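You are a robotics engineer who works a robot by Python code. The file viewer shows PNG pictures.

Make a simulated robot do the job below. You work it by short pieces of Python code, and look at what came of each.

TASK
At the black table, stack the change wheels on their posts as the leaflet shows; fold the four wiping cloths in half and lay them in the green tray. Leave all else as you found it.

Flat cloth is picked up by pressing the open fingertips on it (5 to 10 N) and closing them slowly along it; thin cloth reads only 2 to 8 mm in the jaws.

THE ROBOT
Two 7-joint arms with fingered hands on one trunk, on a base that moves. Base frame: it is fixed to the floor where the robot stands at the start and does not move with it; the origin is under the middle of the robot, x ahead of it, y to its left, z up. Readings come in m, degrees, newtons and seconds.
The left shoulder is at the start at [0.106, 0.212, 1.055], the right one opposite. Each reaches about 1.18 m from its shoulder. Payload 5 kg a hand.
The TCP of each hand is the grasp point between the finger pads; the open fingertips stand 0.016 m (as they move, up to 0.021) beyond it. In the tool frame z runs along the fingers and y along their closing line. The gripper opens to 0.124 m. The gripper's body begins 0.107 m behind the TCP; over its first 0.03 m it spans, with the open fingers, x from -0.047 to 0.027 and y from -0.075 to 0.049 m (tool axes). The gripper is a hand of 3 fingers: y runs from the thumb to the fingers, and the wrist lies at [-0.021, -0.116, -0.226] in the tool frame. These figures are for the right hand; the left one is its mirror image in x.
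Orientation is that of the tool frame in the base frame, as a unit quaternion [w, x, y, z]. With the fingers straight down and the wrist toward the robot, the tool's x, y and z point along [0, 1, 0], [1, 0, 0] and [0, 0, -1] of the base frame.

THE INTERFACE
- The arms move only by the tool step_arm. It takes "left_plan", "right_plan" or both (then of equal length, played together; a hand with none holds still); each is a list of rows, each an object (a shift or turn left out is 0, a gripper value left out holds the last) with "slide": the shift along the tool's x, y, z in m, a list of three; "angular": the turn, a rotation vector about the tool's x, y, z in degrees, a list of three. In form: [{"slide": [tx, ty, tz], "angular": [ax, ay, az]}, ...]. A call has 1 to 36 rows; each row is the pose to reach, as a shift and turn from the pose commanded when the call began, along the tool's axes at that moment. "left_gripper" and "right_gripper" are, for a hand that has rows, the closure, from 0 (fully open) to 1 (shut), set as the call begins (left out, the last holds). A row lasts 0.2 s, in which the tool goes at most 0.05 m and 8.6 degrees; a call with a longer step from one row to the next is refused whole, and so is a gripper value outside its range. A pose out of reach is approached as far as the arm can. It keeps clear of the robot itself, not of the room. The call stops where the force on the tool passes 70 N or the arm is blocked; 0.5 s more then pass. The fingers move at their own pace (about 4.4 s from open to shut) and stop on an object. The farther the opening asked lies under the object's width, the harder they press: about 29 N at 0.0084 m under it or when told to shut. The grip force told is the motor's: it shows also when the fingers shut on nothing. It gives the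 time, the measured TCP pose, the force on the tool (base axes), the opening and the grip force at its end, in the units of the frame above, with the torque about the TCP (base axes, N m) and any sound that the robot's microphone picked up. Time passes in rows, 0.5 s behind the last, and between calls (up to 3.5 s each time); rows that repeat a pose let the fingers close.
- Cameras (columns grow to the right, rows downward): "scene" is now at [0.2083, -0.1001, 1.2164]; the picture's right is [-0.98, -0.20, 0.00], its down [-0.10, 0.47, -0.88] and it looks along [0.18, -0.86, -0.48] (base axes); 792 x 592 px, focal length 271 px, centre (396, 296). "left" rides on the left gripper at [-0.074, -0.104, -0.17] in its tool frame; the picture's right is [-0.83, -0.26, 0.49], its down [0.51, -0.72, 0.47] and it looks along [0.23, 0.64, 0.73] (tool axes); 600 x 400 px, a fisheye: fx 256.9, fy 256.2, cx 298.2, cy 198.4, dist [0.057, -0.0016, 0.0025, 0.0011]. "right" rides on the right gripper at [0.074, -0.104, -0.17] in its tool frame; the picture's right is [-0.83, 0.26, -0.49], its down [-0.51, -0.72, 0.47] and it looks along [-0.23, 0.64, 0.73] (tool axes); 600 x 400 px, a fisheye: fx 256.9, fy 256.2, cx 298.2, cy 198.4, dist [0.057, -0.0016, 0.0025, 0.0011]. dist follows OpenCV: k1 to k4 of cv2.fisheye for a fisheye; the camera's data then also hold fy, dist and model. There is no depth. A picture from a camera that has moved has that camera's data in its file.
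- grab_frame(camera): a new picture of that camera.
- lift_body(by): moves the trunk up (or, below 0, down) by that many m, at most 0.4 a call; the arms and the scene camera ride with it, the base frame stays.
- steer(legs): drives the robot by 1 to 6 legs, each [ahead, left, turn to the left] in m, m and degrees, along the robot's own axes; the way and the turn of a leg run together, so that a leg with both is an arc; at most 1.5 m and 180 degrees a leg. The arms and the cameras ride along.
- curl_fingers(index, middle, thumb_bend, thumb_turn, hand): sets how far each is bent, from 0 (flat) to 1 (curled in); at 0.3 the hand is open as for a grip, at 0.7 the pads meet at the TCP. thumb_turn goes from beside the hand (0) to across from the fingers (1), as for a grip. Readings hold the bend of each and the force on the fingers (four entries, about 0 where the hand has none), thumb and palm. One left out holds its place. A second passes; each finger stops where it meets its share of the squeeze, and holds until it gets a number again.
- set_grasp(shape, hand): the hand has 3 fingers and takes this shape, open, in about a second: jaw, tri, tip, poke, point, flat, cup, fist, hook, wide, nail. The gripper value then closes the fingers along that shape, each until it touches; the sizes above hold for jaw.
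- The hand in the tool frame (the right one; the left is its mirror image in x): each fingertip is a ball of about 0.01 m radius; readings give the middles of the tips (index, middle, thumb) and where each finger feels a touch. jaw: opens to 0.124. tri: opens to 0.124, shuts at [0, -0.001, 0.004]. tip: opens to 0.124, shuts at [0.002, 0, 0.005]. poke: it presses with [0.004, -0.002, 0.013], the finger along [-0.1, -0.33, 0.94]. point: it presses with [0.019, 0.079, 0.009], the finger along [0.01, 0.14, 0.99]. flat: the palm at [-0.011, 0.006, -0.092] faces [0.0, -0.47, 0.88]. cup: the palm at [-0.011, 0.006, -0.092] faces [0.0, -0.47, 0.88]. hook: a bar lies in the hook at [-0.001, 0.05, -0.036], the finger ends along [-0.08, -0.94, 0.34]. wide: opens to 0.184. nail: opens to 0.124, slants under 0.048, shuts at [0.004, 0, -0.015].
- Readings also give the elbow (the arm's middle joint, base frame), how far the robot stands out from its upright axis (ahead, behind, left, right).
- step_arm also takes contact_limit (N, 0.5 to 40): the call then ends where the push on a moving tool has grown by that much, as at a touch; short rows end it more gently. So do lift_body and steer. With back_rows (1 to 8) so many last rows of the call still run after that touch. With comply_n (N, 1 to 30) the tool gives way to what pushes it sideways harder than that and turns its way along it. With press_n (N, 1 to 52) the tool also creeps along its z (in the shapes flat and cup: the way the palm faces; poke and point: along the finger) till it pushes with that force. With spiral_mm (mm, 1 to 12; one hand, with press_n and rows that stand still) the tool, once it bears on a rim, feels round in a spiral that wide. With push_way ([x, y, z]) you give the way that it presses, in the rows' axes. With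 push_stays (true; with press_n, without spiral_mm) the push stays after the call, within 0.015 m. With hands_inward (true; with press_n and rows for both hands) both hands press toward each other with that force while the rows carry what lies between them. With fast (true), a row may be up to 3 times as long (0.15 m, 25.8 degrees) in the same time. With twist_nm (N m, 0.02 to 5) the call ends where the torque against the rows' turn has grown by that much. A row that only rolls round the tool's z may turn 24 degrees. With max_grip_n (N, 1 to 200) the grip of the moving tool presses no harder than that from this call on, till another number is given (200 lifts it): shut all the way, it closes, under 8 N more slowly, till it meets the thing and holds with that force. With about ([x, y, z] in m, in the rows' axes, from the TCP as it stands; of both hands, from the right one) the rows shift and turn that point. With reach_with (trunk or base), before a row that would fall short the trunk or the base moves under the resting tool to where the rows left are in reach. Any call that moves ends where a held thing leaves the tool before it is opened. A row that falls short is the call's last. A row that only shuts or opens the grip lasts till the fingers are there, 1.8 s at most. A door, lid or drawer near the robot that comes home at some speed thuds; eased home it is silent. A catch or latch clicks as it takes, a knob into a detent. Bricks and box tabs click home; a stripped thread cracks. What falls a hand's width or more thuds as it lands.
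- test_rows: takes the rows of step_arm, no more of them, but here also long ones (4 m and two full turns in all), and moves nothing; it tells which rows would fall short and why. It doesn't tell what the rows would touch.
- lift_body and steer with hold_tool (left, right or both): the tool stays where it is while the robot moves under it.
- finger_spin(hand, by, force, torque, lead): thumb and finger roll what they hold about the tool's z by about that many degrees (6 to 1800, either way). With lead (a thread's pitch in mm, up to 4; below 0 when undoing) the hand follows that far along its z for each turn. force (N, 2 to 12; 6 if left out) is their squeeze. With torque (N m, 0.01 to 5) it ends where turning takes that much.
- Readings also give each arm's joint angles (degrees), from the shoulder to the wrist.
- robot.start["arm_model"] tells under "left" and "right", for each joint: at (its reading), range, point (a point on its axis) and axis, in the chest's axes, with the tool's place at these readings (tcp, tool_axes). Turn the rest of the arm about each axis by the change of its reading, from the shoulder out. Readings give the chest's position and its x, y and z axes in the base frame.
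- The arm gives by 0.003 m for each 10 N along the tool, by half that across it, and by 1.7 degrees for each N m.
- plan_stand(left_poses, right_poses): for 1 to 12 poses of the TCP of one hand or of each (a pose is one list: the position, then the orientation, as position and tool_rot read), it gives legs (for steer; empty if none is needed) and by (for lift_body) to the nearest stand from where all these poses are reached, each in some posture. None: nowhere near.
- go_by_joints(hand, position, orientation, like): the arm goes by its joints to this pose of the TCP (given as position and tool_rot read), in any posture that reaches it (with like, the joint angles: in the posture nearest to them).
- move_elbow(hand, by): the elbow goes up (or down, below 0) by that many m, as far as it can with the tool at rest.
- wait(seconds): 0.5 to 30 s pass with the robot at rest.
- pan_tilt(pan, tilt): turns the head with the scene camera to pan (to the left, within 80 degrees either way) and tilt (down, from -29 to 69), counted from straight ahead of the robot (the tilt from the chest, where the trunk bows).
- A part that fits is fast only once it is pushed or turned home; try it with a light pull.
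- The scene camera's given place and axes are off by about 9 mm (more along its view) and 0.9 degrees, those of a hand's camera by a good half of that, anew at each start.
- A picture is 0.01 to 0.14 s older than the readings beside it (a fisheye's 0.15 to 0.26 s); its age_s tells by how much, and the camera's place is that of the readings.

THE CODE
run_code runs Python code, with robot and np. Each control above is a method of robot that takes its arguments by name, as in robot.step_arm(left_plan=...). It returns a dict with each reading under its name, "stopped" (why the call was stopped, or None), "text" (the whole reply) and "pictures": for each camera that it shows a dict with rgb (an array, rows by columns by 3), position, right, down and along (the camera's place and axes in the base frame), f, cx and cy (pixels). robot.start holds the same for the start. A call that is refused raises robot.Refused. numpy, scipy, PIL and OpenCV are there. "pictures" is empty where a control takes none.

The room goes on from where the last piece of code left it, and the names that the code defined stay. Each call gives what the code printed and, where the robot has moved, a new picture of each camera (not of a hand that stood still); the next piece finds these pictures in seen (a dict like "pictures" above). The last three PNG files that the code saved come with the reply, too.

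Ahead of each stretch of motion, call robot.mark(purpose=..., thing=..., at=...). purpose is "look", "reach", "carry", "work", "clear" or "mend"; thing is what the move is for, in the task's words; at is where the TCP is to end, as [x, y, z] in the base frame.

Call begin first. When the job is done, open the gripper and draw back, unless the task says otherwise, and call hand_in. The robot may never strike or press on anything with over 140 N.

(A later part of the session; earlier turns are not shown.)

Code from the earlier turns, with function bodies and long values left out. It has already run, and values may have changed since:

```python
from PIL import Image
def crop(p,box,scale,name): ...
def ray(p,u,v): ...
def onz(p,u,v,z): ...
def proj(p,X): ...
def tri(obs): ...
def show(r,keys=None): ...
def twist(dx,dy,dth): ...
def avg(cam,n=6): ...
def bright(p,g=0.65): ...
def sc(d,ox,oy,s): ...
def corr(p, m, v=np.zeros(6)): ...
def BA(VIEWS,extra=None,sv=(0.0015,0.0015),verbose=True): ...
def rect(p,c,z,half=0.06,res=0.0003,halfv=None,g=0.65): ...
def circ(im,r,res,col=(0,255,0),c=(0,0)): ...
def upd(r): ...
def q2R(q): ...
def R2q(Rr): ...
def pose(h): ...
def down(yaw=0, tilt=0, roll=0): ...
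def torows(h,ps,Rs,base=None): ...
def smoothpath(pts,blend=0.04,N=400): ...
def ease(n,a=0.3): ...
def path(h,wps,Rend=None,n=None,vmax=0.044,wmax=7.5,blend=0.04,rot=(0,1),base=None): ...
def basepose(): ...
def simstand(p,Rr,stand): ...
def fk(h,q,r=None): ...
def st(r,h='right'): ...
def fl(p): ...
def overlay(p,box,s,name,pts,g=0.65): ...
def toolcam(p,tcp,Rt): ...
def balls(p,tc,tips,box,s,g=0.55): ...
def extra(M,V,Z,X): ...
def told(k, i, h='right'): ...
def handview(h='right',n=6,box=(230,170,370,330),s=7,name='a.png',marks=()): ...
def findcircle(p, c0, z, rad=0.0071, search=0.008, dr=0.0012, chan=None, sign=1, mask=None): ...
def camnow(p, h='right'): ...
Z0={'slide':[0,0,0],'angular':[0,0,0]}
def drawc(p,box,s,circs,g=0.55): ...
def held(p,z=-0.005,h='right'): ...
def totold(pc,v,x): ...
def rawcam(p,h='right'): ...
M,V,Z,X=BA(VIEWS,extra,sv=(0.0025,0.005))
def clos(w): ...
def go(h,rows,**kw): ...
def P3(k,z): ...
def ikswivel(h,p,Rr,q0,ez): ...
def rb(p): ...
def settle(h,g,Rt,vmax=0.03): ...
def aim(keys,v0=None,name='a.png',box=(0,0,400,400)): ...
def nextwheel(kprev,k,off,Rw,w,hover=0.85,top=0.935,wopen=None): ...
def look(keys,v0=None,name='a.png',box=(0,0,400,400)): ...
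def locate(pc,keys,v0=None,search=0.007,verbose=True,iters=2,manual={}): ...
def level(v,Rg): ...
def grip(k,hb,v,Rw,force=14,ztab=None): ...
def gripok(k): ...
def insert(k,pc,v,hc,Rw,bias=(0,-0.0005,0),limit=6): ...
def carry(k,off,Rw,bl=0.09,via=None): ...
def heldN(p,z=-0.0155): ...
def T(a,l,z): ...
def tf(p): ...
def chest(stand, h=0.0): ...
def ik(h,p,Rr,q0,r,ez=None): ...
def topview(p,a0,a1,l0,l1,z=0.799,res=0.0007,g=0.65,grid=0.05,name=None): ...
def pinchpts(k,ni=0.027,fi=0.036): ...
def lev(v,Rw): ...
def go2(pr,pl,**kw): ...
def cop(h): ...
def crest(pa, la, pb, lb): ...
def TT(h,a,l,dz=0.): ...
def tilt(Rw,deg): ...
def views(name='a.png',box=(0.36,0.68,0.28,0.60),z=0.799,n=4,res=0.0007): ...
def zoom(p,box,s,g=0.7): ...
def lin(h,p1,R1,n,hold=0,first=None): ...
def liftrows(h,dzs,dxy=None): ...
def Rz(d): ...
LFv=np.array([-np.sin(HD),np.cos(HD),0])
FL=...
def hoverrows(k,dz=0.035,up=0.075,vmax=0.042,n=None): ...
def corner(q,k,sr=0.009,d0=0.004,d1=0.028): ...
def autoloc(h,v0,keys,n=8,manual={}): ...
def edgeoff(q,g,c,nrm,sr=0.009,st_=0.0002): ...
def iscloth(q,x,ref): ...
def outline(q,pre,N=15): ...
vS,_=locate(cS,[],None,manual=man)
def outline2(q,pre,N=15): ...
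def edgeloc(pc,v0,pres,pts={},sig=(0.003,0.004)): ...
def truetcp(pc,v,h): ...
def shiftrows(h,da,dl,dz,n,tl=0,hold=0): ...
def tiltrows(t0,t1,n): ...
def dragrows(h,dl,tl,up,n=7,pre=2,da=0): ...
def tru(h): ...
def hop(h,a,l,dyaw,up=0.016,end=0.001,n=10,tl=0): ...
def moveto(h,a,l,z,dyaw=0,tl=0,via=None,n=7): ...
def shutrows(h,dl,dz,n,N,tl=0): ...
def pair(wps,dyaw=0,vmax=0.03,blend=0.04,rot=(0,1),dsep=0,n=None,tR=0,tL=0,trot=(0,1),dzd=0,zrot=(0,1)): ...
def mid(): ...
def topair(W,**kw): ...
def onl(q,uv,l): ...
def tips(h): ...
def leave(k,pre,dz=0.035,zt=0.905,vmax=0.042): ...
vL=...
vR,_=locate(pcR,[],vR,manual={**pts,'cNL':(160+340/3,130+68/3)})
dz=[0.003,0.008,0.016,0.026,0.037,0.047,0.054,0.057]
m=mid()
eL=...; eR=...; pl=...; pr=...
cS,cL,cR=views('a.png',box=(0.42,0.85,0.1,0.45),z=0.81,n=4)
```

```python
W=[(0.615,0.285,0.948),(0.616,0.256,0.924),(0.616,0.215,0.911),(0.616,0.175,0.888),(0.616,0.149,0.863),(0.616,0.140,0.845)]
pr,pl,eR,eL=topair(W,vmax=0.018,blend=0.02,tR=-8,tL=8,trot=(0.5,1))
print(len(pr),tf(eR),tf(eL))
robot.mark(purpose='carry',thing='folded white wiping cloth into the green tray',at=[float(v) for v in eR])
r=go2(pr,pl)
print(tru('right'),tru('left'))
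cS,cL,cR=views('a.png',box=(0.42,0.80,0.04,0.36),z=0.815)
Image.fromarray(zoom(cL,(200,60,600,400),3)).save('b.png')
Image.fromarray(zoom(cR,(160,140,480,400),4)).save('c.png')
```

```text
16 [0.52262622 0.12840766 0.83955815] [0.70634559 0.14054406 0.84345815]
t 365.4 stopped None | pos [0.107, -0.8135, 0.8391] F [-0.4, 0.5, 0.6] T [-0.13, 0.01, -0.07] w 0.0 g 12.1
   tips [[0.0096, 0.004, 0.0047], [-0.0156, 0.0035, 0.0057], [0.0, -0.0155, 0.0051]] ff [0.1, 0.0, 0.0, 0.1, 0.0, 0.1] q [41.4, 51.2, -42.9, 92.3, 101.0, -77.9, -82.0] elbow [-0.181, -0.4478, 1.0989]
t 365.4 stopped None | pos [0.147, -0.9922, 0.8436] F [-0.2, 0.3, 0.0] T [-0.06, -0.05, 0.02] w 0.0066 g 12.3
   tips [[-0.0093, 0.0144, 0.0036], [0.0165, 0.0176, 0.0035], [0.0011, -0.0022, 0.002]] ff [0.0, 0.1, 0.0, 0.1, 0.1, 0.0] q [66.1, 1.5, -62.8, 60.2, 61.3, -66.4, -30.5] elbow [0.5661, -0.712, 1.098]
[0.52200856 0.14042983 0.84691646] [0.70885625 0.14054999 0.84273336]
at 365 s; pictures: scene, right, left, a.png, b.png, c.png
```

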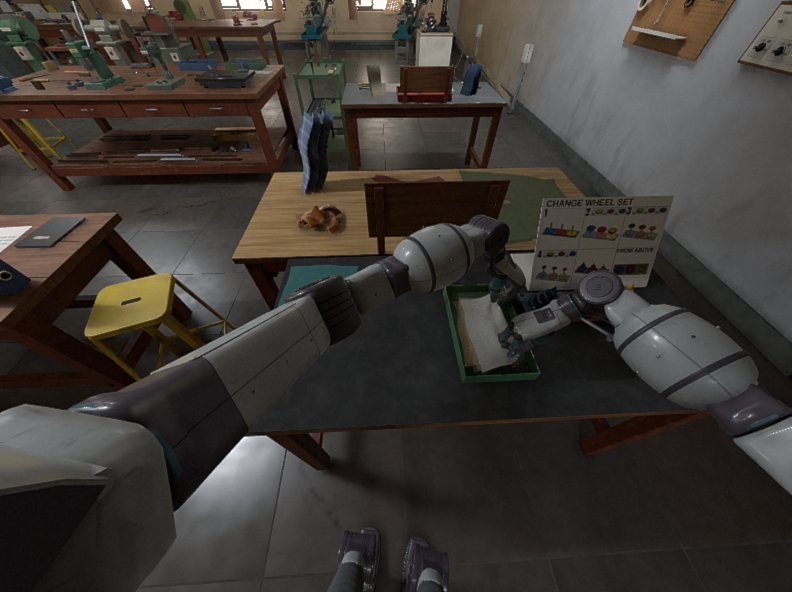

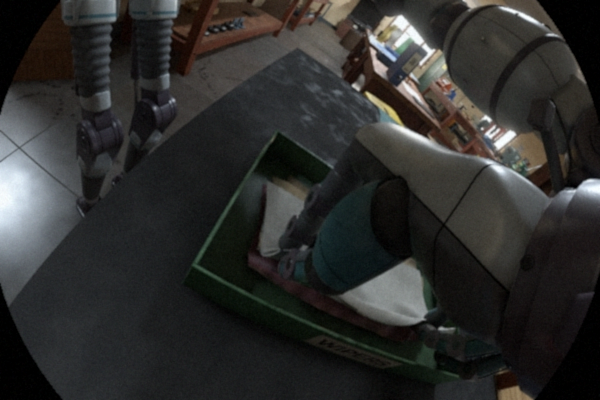

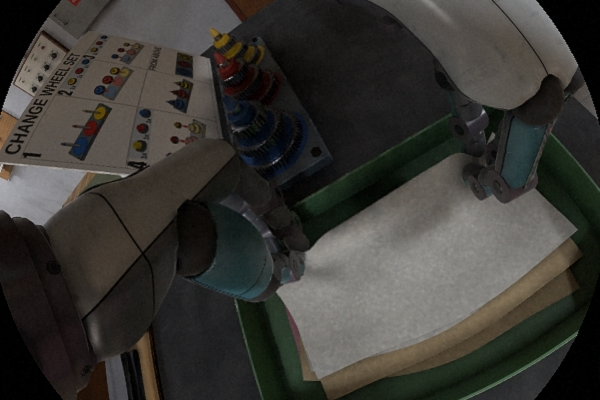

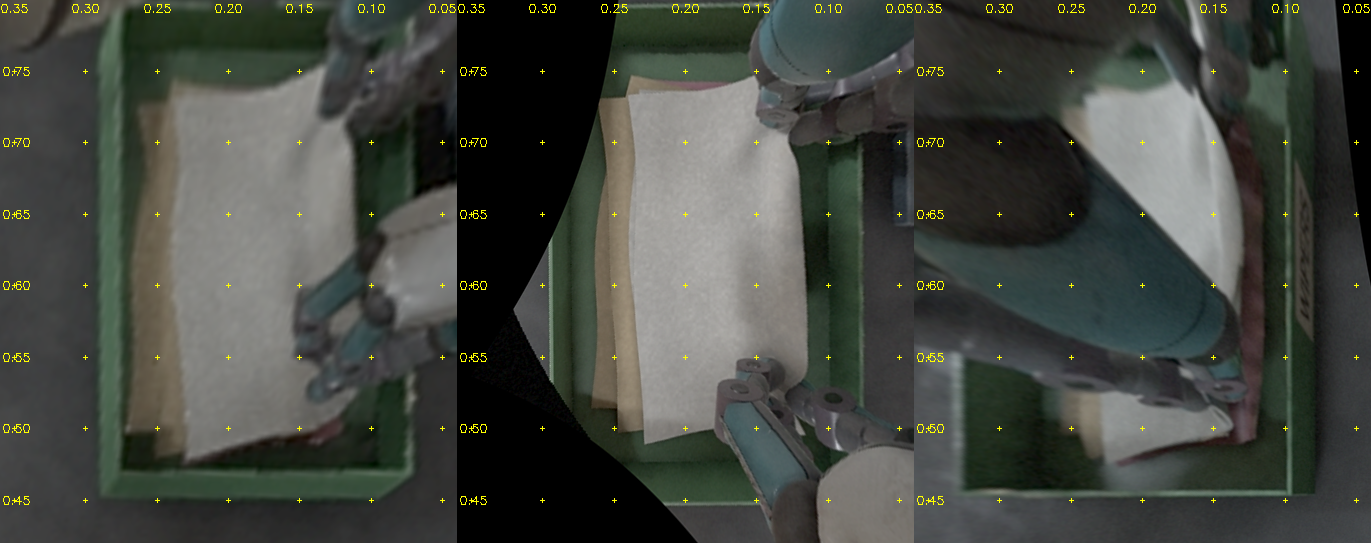

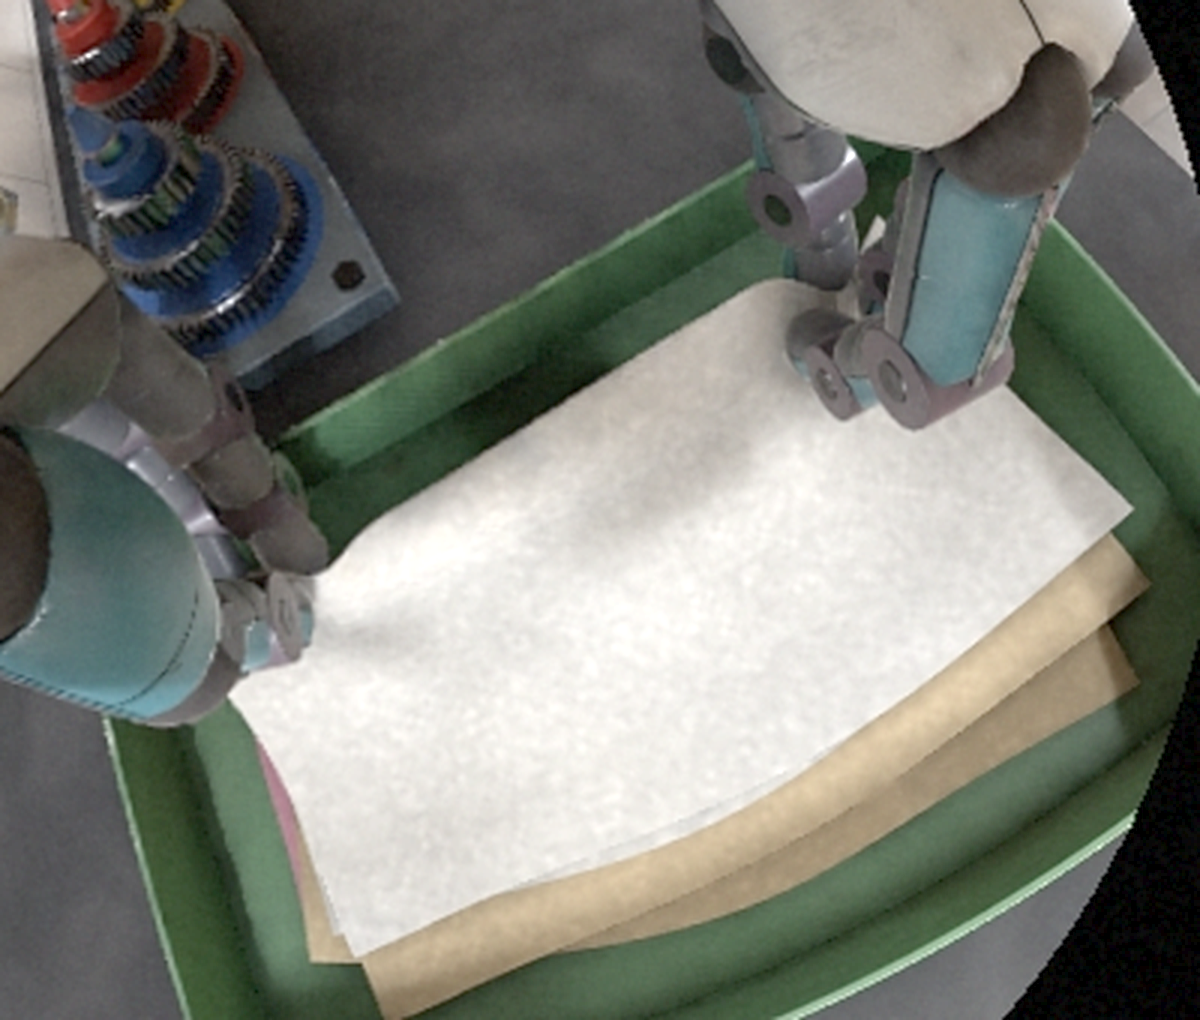

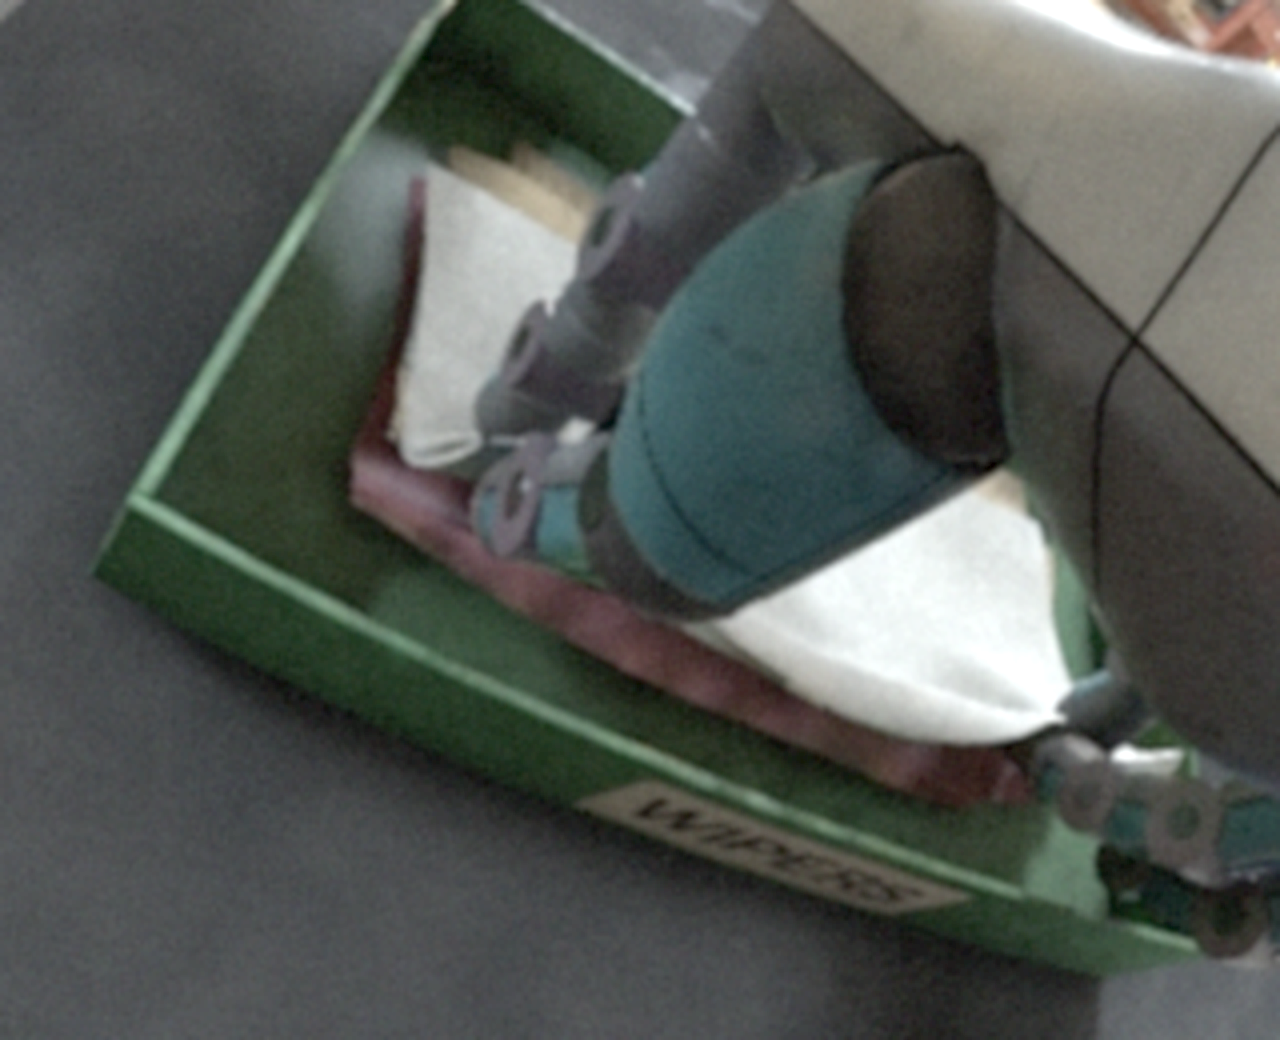

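```python
FL['teal']=((0.717,0.7196),(0.902,0.7118),-2.3)
s=ease(4)
p0,R0=pose('right'); preR=([p0+(-0.004*LFv+[0,0,0.005])*k for k in s],[tilt(R0,5*k) for k in s])
p0,R0=pose('left'); preL=([p0+(-0.002*LFv+[0,0,0.006])*k for k in s],[tilt(R0,-5*k) for k in s])
pr,pl,tg=leave('teal',{'right':preR,'left':preL},zt=0.915); print(len(pr))
robot.mark(purpose='clear',thing='white wiping cloth, then on to the teal one',at=[float(v) for v in tg['right']])
r=go2(pr,pl,right_gripper=clos(0.062),left_gripper=clos(0.062))
pcR=camnow(avg('right',8),'right'); pcL=camnow(avg('left',8),'left')
cS,cL,cR=views('a.png',box=(0.65,0.98,0.55,0.88),z=0.799,n=6)
cS=corr(avg('scene',12),M['scene'])
topview(cS,0.42,0.80,0.04,0.36,z=0.812,res=0.0005,name='b.png')
Image.fromarray(zoom(cS,(425,270,555,400),8)).save('c.png')
```

```text
25
t 371.0 stopped None | pos [0.7073, -0.9143, 0.8473] F [-0.2, 0.6, 0.4] T [-0.14, 0.04, -0.07] w 0.0622 g 0.0
   tips [[0.0079, 0.0414, 0.0052], [-0.0165, 0.0404, 0.0049], [-0.0007, -0.0425, 0.0042]] ff [0.1, 0.0, 0.0, 0.0, 0.1, 0.0] q [68.0, -4.8, -74.6, 60.5, 78.3, -60.3, -44.8] elbow [0.237, -0.693, 1.1099]
t 371.0 stopped None | pos [0.7405, -1.0951, 0.8502] F [-0.5, 0.0, 0.2] T [-0.01, -0.1, 0.0] w 0.0616 g 0.0
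   tips [[-0.0087, 0.0412, 0.0049], [0.0164, 0.0397, 0.0038], [-0.0001, -0.0417, 0.003]] ff [0.0, 0.0, 0.1, 0.1, 0.1, 0.0] q [64.6, 35.3, -43.1, 44.8, 89.9, -80.8, -86.2] elbow [0.8449, -0.6682, 1.1421]
at 371 s; pictures: scene, right, left, a.png, b.png, c.png
```

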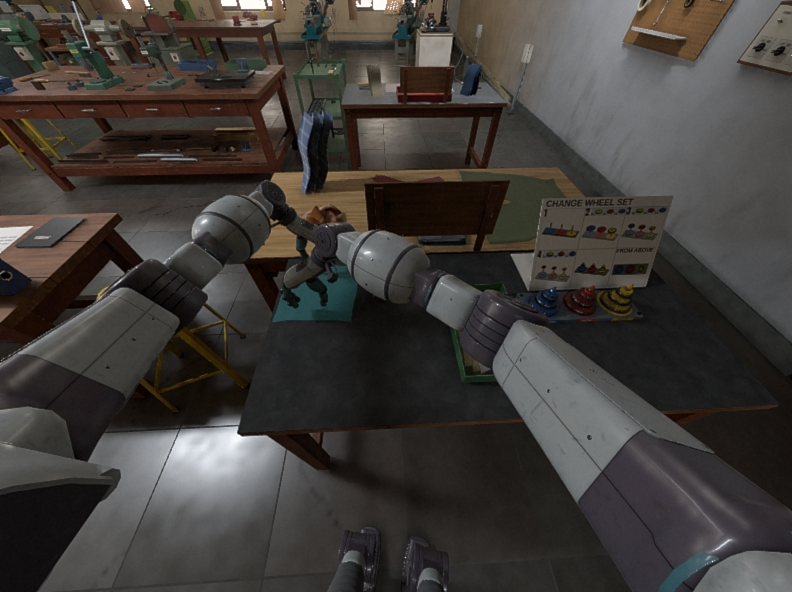

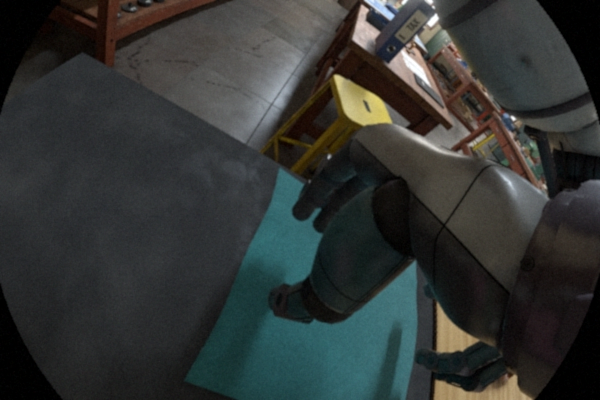

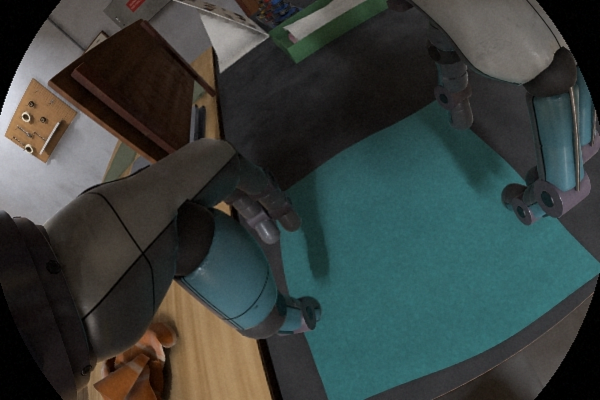

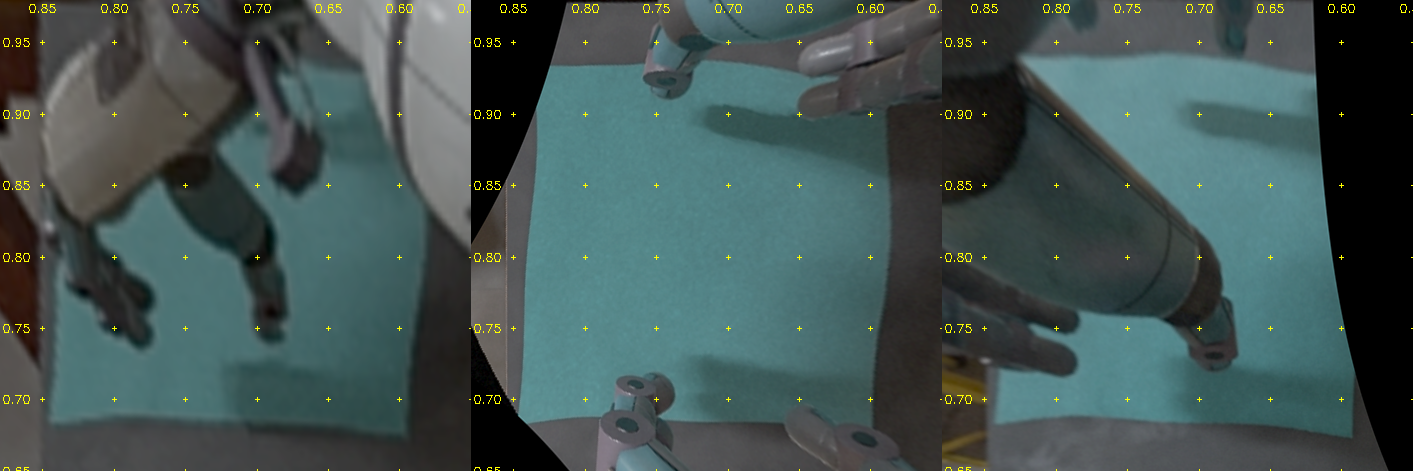

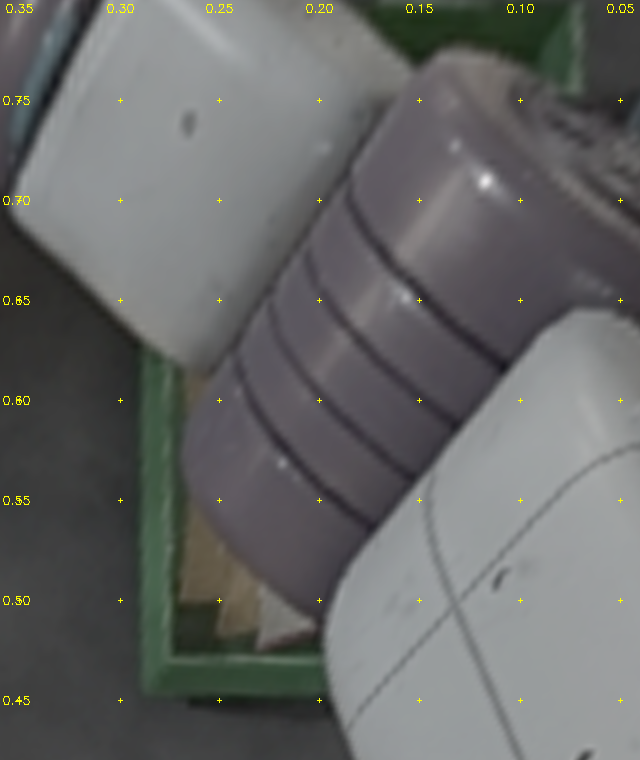

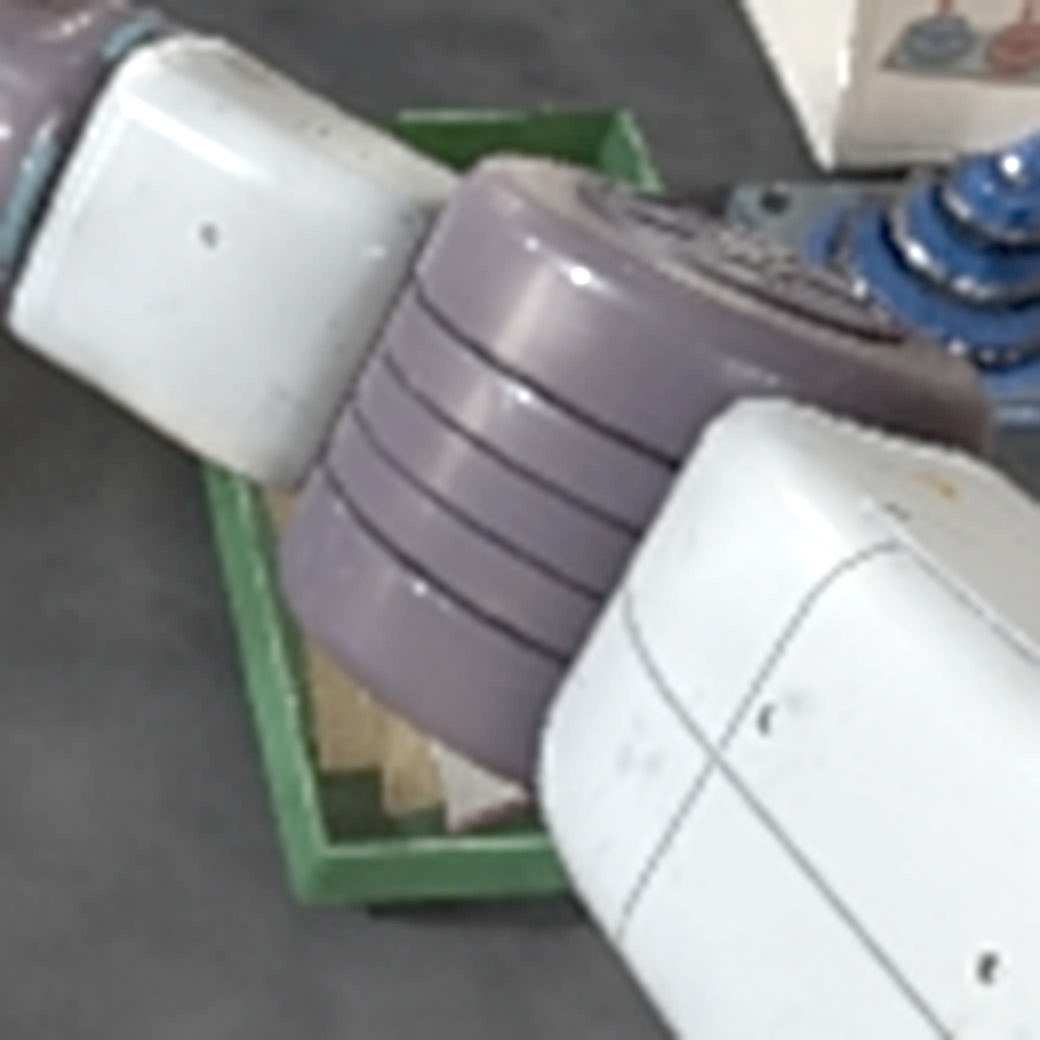

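```python
q=corr(pcR,np.zeros(6),vR); pts={}
for k in('t1','t2'):
    c,s=corner(q,k,d0=0.003,d1=0.02); print(k,(tf(c)-tf(X[k])).round(4),s)
    if s<0.0005: pts[k]=tuple(proj(q,c)[0])
for it in range(2):
    vR=edgeloc(pcR,vR,'t',pts=pts,sig=(0.005,0.005)); vL=edgeloc(pcL,vL,'t',sig=(0.005,0.005))
print(tru('right'),tru('left'))
cS,cL,cR=views('a.png',box=(0.65,0.98,0.55,0.88),z=0.799,n=4)
overlay(cL,(200,0,600,400),3,'b.png',{**{k:X[k] for k in ['t1','t2','t3','t4','lfBL']},**{'r%d'%i:x for i,x in enumerate(tips('right'))},**{'l%d'%i:x for i,x in enumerate(tips('left'))}})
overlay(cR,(60,30,500,400),3,'c.png',{**{k:X[k] for k in ['t1','t2','t3','t4','cNL']},**{'r%d'%i:x for i,x in enumerate(tips('right'))},**{'l%d'%i:x for i,x in enumerate(tips('left'))}})
```

```text
t1 [-0.0009 -0.0026  0.    ] 0.00019916541094492477
t2 [-0.0021 -0.0035  0.    ] 0.00010169981117411946
v [13.9  1.8  6.8] [-0.9  -0.33  1.18] n 43 inl 37 med 0.53 [0.3 1.6 0.7 0.8]
v [ 0.1 -2.1  0.4] [-0.7   0.42  0.61] n 58 inl 48 med 0.68 []
v [15.1  1.5  8. ] [-0.79 -0.05  1.17] n 43 inl 37 med 0.52 [0.3 1.7 0.6 0.5]
v [ 0.3 -1.5  0.2] [-0.78  0.48  0.68] n 58 inl 50 med 0.65 []
[0.71557976 0.72325336 0.85618104] [0.90308866 0.711116   0.85231926]
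at 371 s; pictures: a.png, b.png, c.png
```

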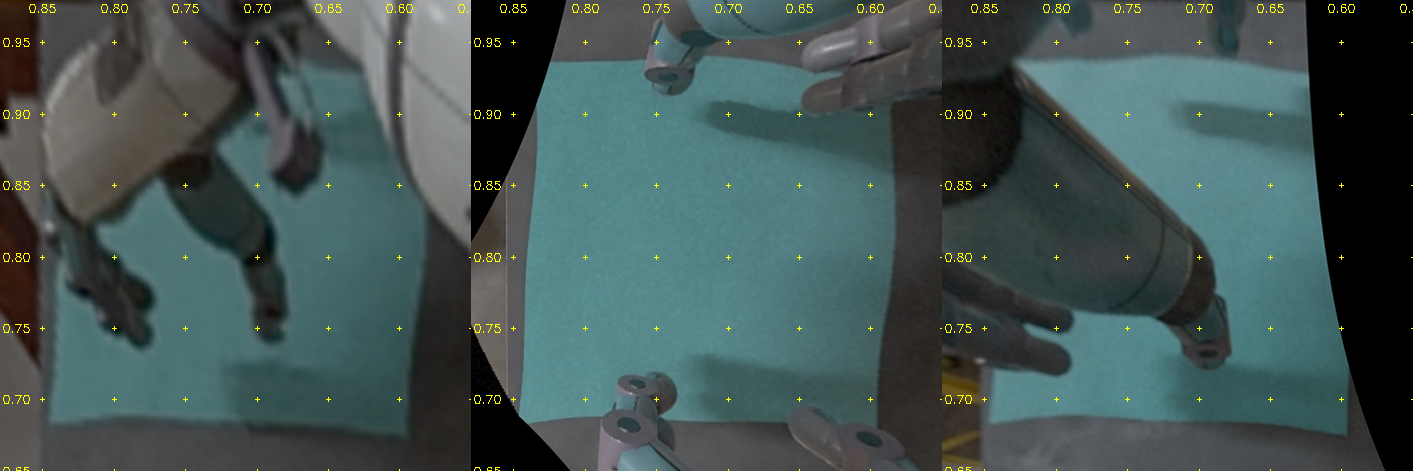

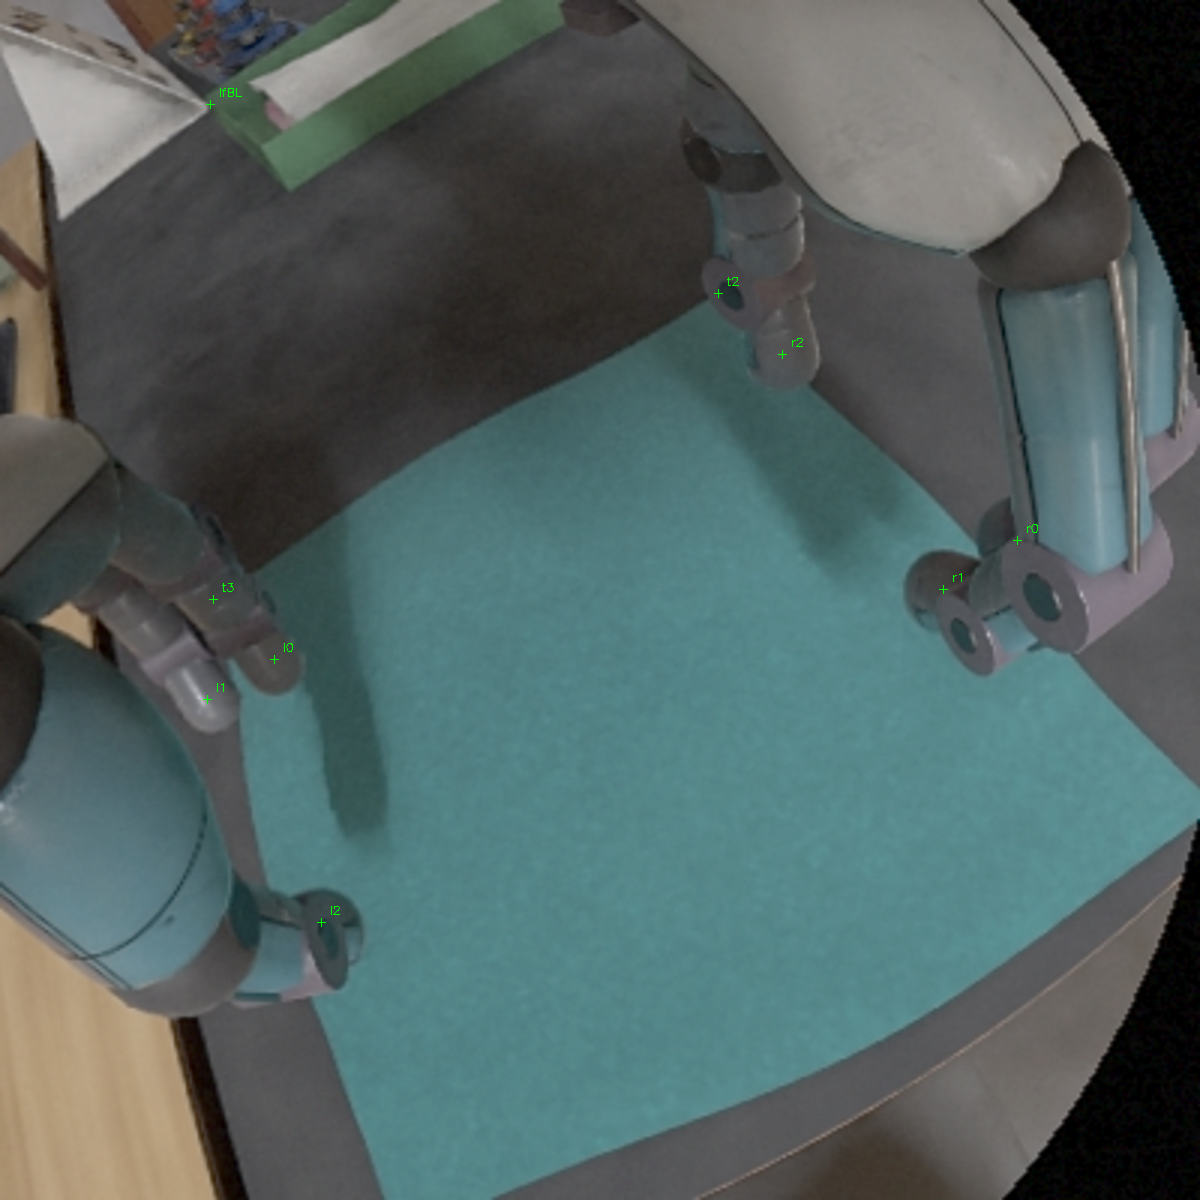

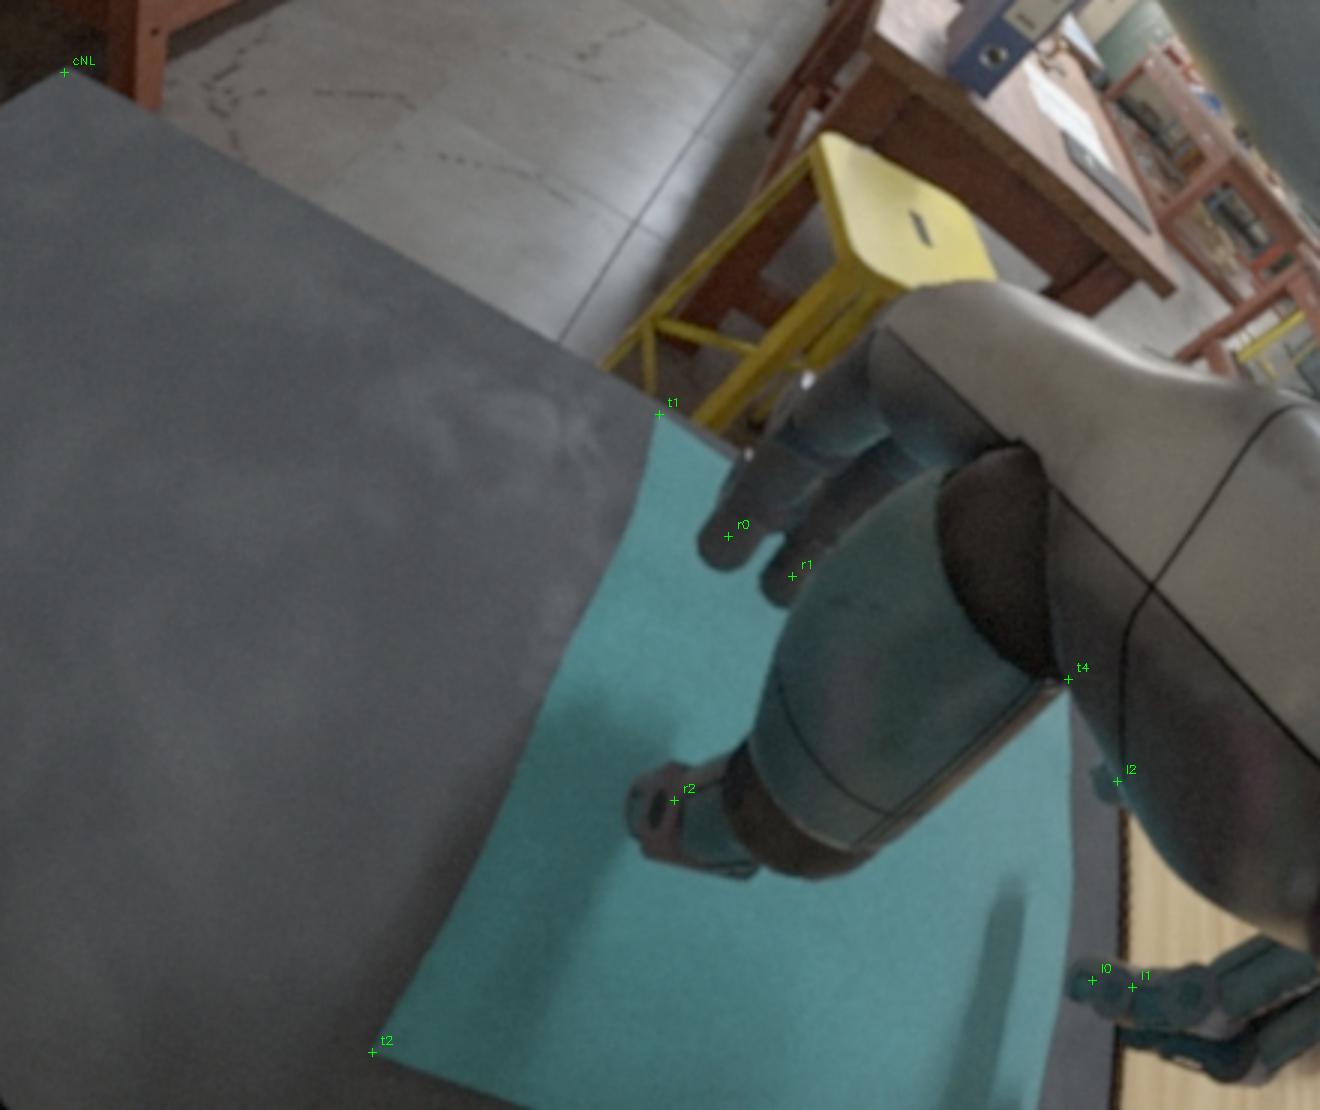

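```python
tR_,tL_=tru('right'),tru('left')
robot.mark(purpose='reach',thing='teal wiping cloth',at=[float(v) for v in pose('right')[0]+[0,0,-0.038]])
r=go2(shiftrows('right',0.715-tR_[0],0.7198-tR_[1],0.8205-tR_[2],5),shiftrows('left',0.9085-tL_[0],0.711-tL_[1],0.819-tL_[2],5,tl=-0.2))
T0={h:np.array(r[h+'_ft_torque']) for h in('right','left')}; T0['right']=(T0['right']+[-0.14,0.04,-0.07])/2; T0['left']=(T0['left']+[-0.01,-0.1,0])/2
r=go2([Z0]*5,[Z0]*5,press_n=5.5)
print(tru('right'),tru('left'),'cop',cop('right'),cop('left'))
```

```text
t 372.5 stopped None | pos [0.705, -0.9146, 0.8114] F [-0.3, 0.6, 0.2] T [-0.13, 0.02, -0.07] w 0.0622 g 0.1
   tips [[0.0079, 0.0414, 0.0052], [-0.0165, 0.0404, 0.0049], [-0.0007, -0.0425, 0.0042]] ff [0.0, 0.1, 0.1, 0.1, 0.0, 0.0] q [71.0, -4.6, -83.8, 57.4, 86.9, -53.3, -47.1] elbow [0.2361, -0.7029, 1.125]
t 372.5 stopped None | pos [0.7419, -1.1003, 0.8176] F [0.1, 0.2, -0.1] T [-0.04, -0.01, 0.0] w 0.0616 g 0.1
   tips [[-0.0087, 0.0412, 0.0049], [0.0164, 0.0397, 0.0038], [-0.0001, -0.0417, 0.003]] ff [0.1, 0.1, 0.0, 0.1, 0.1, 0.0] q [65.4, 32.5, -43.4, 37.8, 89.5, -79.6, -90.9] elbow [0.8238, -0.6801, 1.138]
t 373.6 stopped None | pos [0.7051, -0.9142, 0.8086] F [-0.6, -1.0, 7.0] T [-0.14, 0.17, -0.1] w 0.0624 g 0.1
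   tips [[0.0077, 0.0394, 0.0041], [-0.0148, 0.0403, 0.0049], [-0.0007, -0.0425, 0.0042]] ff [0.1, 0.1, 0.1, 0.0, 0.1, 0.0] q [70.7, -4.9, -83.7, 56.7, 86.7, -53.2, -47.5] elbow [0.2381, -0.7009, 1.1241]
   extra {'left_mean force': [0.2, -0.18, 2.85], 'right_mean force': [-0.36, -0.04, 3.36]}
t 373.6 stopped None | pos [0.7412, -1.1004, 0.8137] F [0.7, -0.6, 6.5] T [-0.09, 0.21, 0.02] w 0.0611 g 0.0
   tips [[-0.0082, 0.04, 0.0055], [0.0165, 0.04, 0.0054], [-0.0001, -0.0417, 0.003]] ff [0.1, 0.1, 0.1, 0.0, 0.1, 0.0] q [65.4, 32.0, -43.1, 36.6, 89.6, -79.3, -91.8] elbow [0.82, -0.681, 1.1372]
   extra {'left_mean force': [0.2, -0.18, 2.85], 'right_mean force': [-0.36, -0.04, 3.36]}
[0.7151591  0.72110646 0.81748991] [0.90843774 0.7110135  0.81584013] cop [ 0.003 -0.018] [0.004 0.043]
at 374 s; pictures: scene, right, left
```

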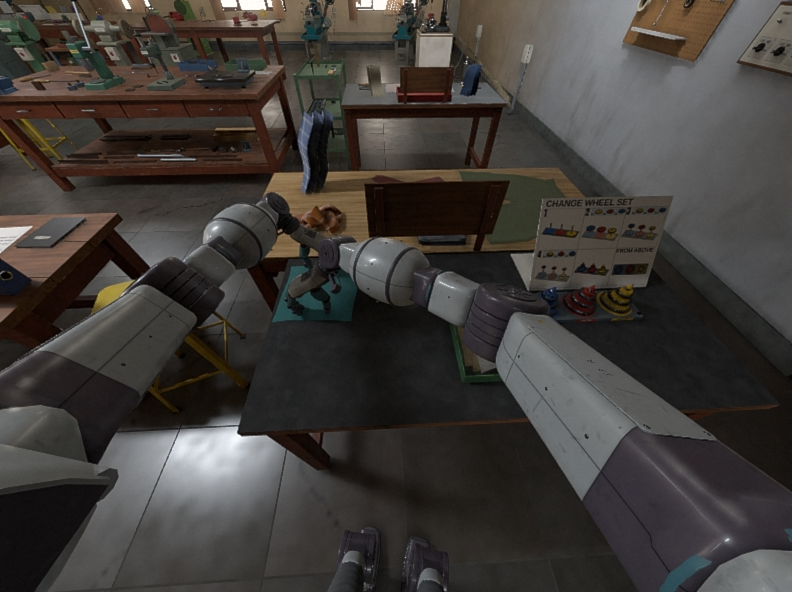

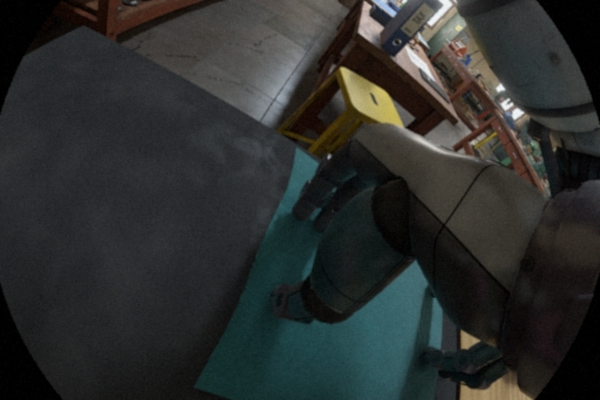

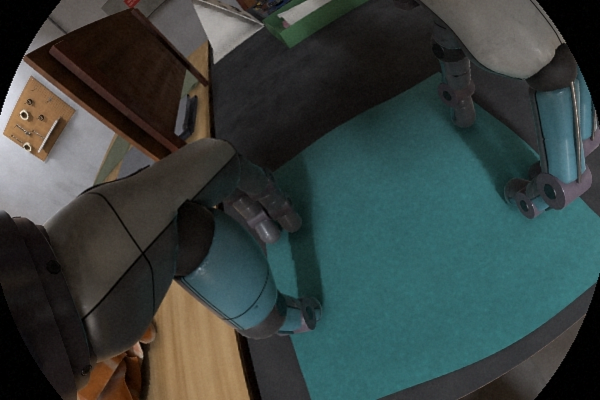

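```python
robot.mark(purpose='work',thing='pinch up the middle of the teal wiping cloth',at=[float(v) for v in pose('right')[0]])
r=go2([{'slide':[0,0,-0.0004],'angular':[0.25,0,0]}]*2,[{'slide':[0,0,-0.0001],'angular':[-0.85,0,0]}]*2)
print(tru('right'),tru('left'),'cop',cop('right'),cop('left'))
```

```text
t 374.1 stopped None | pos [0.705, -0.9145, 0.8089] F [-0.8, -0.8, 5.7] T [-0.1, -0.03, -0.14] w 0.0619 g 0.1
   tips [[0.0077, 0.0394, 0.0041], [-0.0152, 0.0402, 0.0047], [-0.0007, -0.0425, 0.0042]] ff [0.0, 0.0, 0.1, 0.0, 0.0, 0.0] q [70.7, -4.8, -83.6, 56.7, 86.8, -53.2, -47.6] elbow [0.2381, -0.7008, 1.1229]
t 374.1 stopped None | pos [0.7417, -1.1006, 0.8137] F [0.9, 1.1, 8.3] T [-0.11, -0.14, 0.08] w 0.0613 g 0.0
   tips [[-0.0079, 0.0408, 0.0049], [0.0165, 0.04, 0.0054], [-0.0008, -0.0415, 0.0028]] ff [0.1, 0.0, 0.0, 0.0, 0.2, 0.0] q [65.6, 31.8, -42.8, 35.9, 90.0, -79.7, -92.9] elbow [0.8187, -0.6819, 1.1369]
[0.71542828 0.72096581 0.81779191] [0.90872558 0.71148049 0.81585574] cop [0.007 0.014] [ 0.013 -0.007]
at 374 s; pictures: scene
```

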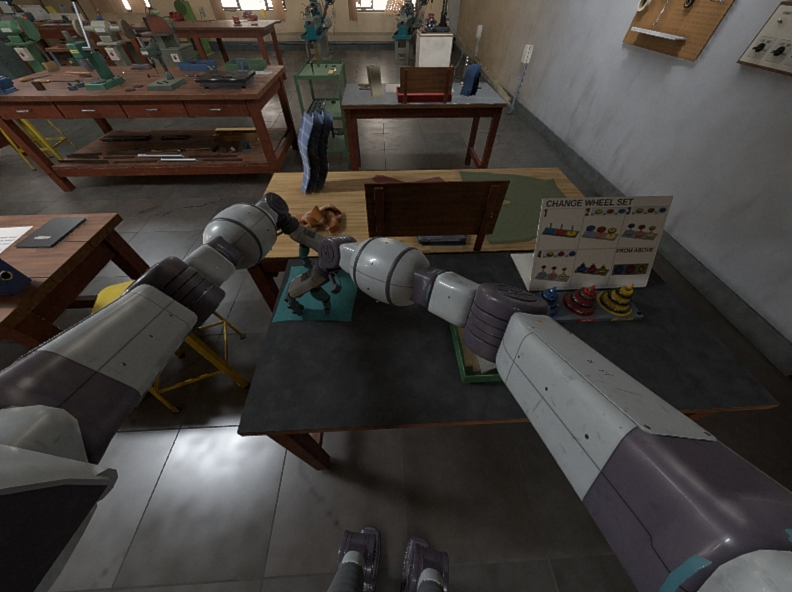

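```python
r=go2([{'slide':[0,0,-0.0001],'angular':[-0.15,0,0]}]*6,[{'slide':[0,0,-0.0007],'angular':[0,0,0]}]*6,right_gripper=clos(0.028),left_gripper=clos(0.028))
print(tru('right'),tru('left'),'cop',cop('right'),cop('left'))
cS,cL,cR=views('a.png',box=(0.65,0.98,0.55,0.88),z=0.799,n=4)
Image.fromarray(zoom(cL,(200,60,600,400),3,g=1.0)).save('b.png')
Image.fromarray(zoom(cR,(160,130,500,400),4,g=1.0)).save('c.png')
```

```text
t 376.5 stopped None | pos [0.7051, -0.9145, 0.8083] F [0.5, 0.2, 5.7] T [-0.13, 0.06, -0.07] w 0.0166 g 0.5
   tips [[0.0085, 0.0128, 0.004], [-0.0161, 0.0137, 0.0041], [-0.0003, -0.0194, 0.003]] ff [0.1, 0.0, 0.1, 0.0, 0.1, 0.0] q [70.6, -4.9, -83.6, 56.7, 86.8, -53.2, -47.7] elbow [0.2381, -0.7008, 1.1229]
   extra {'left_mean force': [-0.12, 0.42, 3.74], 'left_touch': [None, None, [-0.0049, -0.0249, 0.0155]], 'right_mean force': [-1.09, 0.43, 3.45]}
t 376.5 stopped None | pos [0.7408, -1.1006, 0.8137] F [-1.9, -0.3, 3.1] T [-0.07, -0.01, -0.01] w 0.0206 g 0.4
   tips [[-0.0079, 0.0172, 0.0049], [0.0158, 0.019, 0.005], [-0.0005, -0.0211, 0.0029]] ff [0.0, 0.1, 0.0, 0.0, 0.4, 0.1] q [65.5, 31.8, -42.9, 36.1, 90.0, -79.7, -92.8] elbow [0.8187, -0.6819, 1.1369]
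   extra {'left_mean force': [-0.12, 0.42, 3.74], 'left_touch': [None, None, [-0.0049, -0.0249, 0.0155]], 'right_mean force': [-1.09, 0.43, 3.45]}
[0.71544708 0.72105306 0.81718436] [0.90858916 0.71058928 0.81585499] cop [ 0.001 -0.007] [0.012 0.006]
at 377 s; pictures: scene, right, left, a.png, b.png, c.png
```

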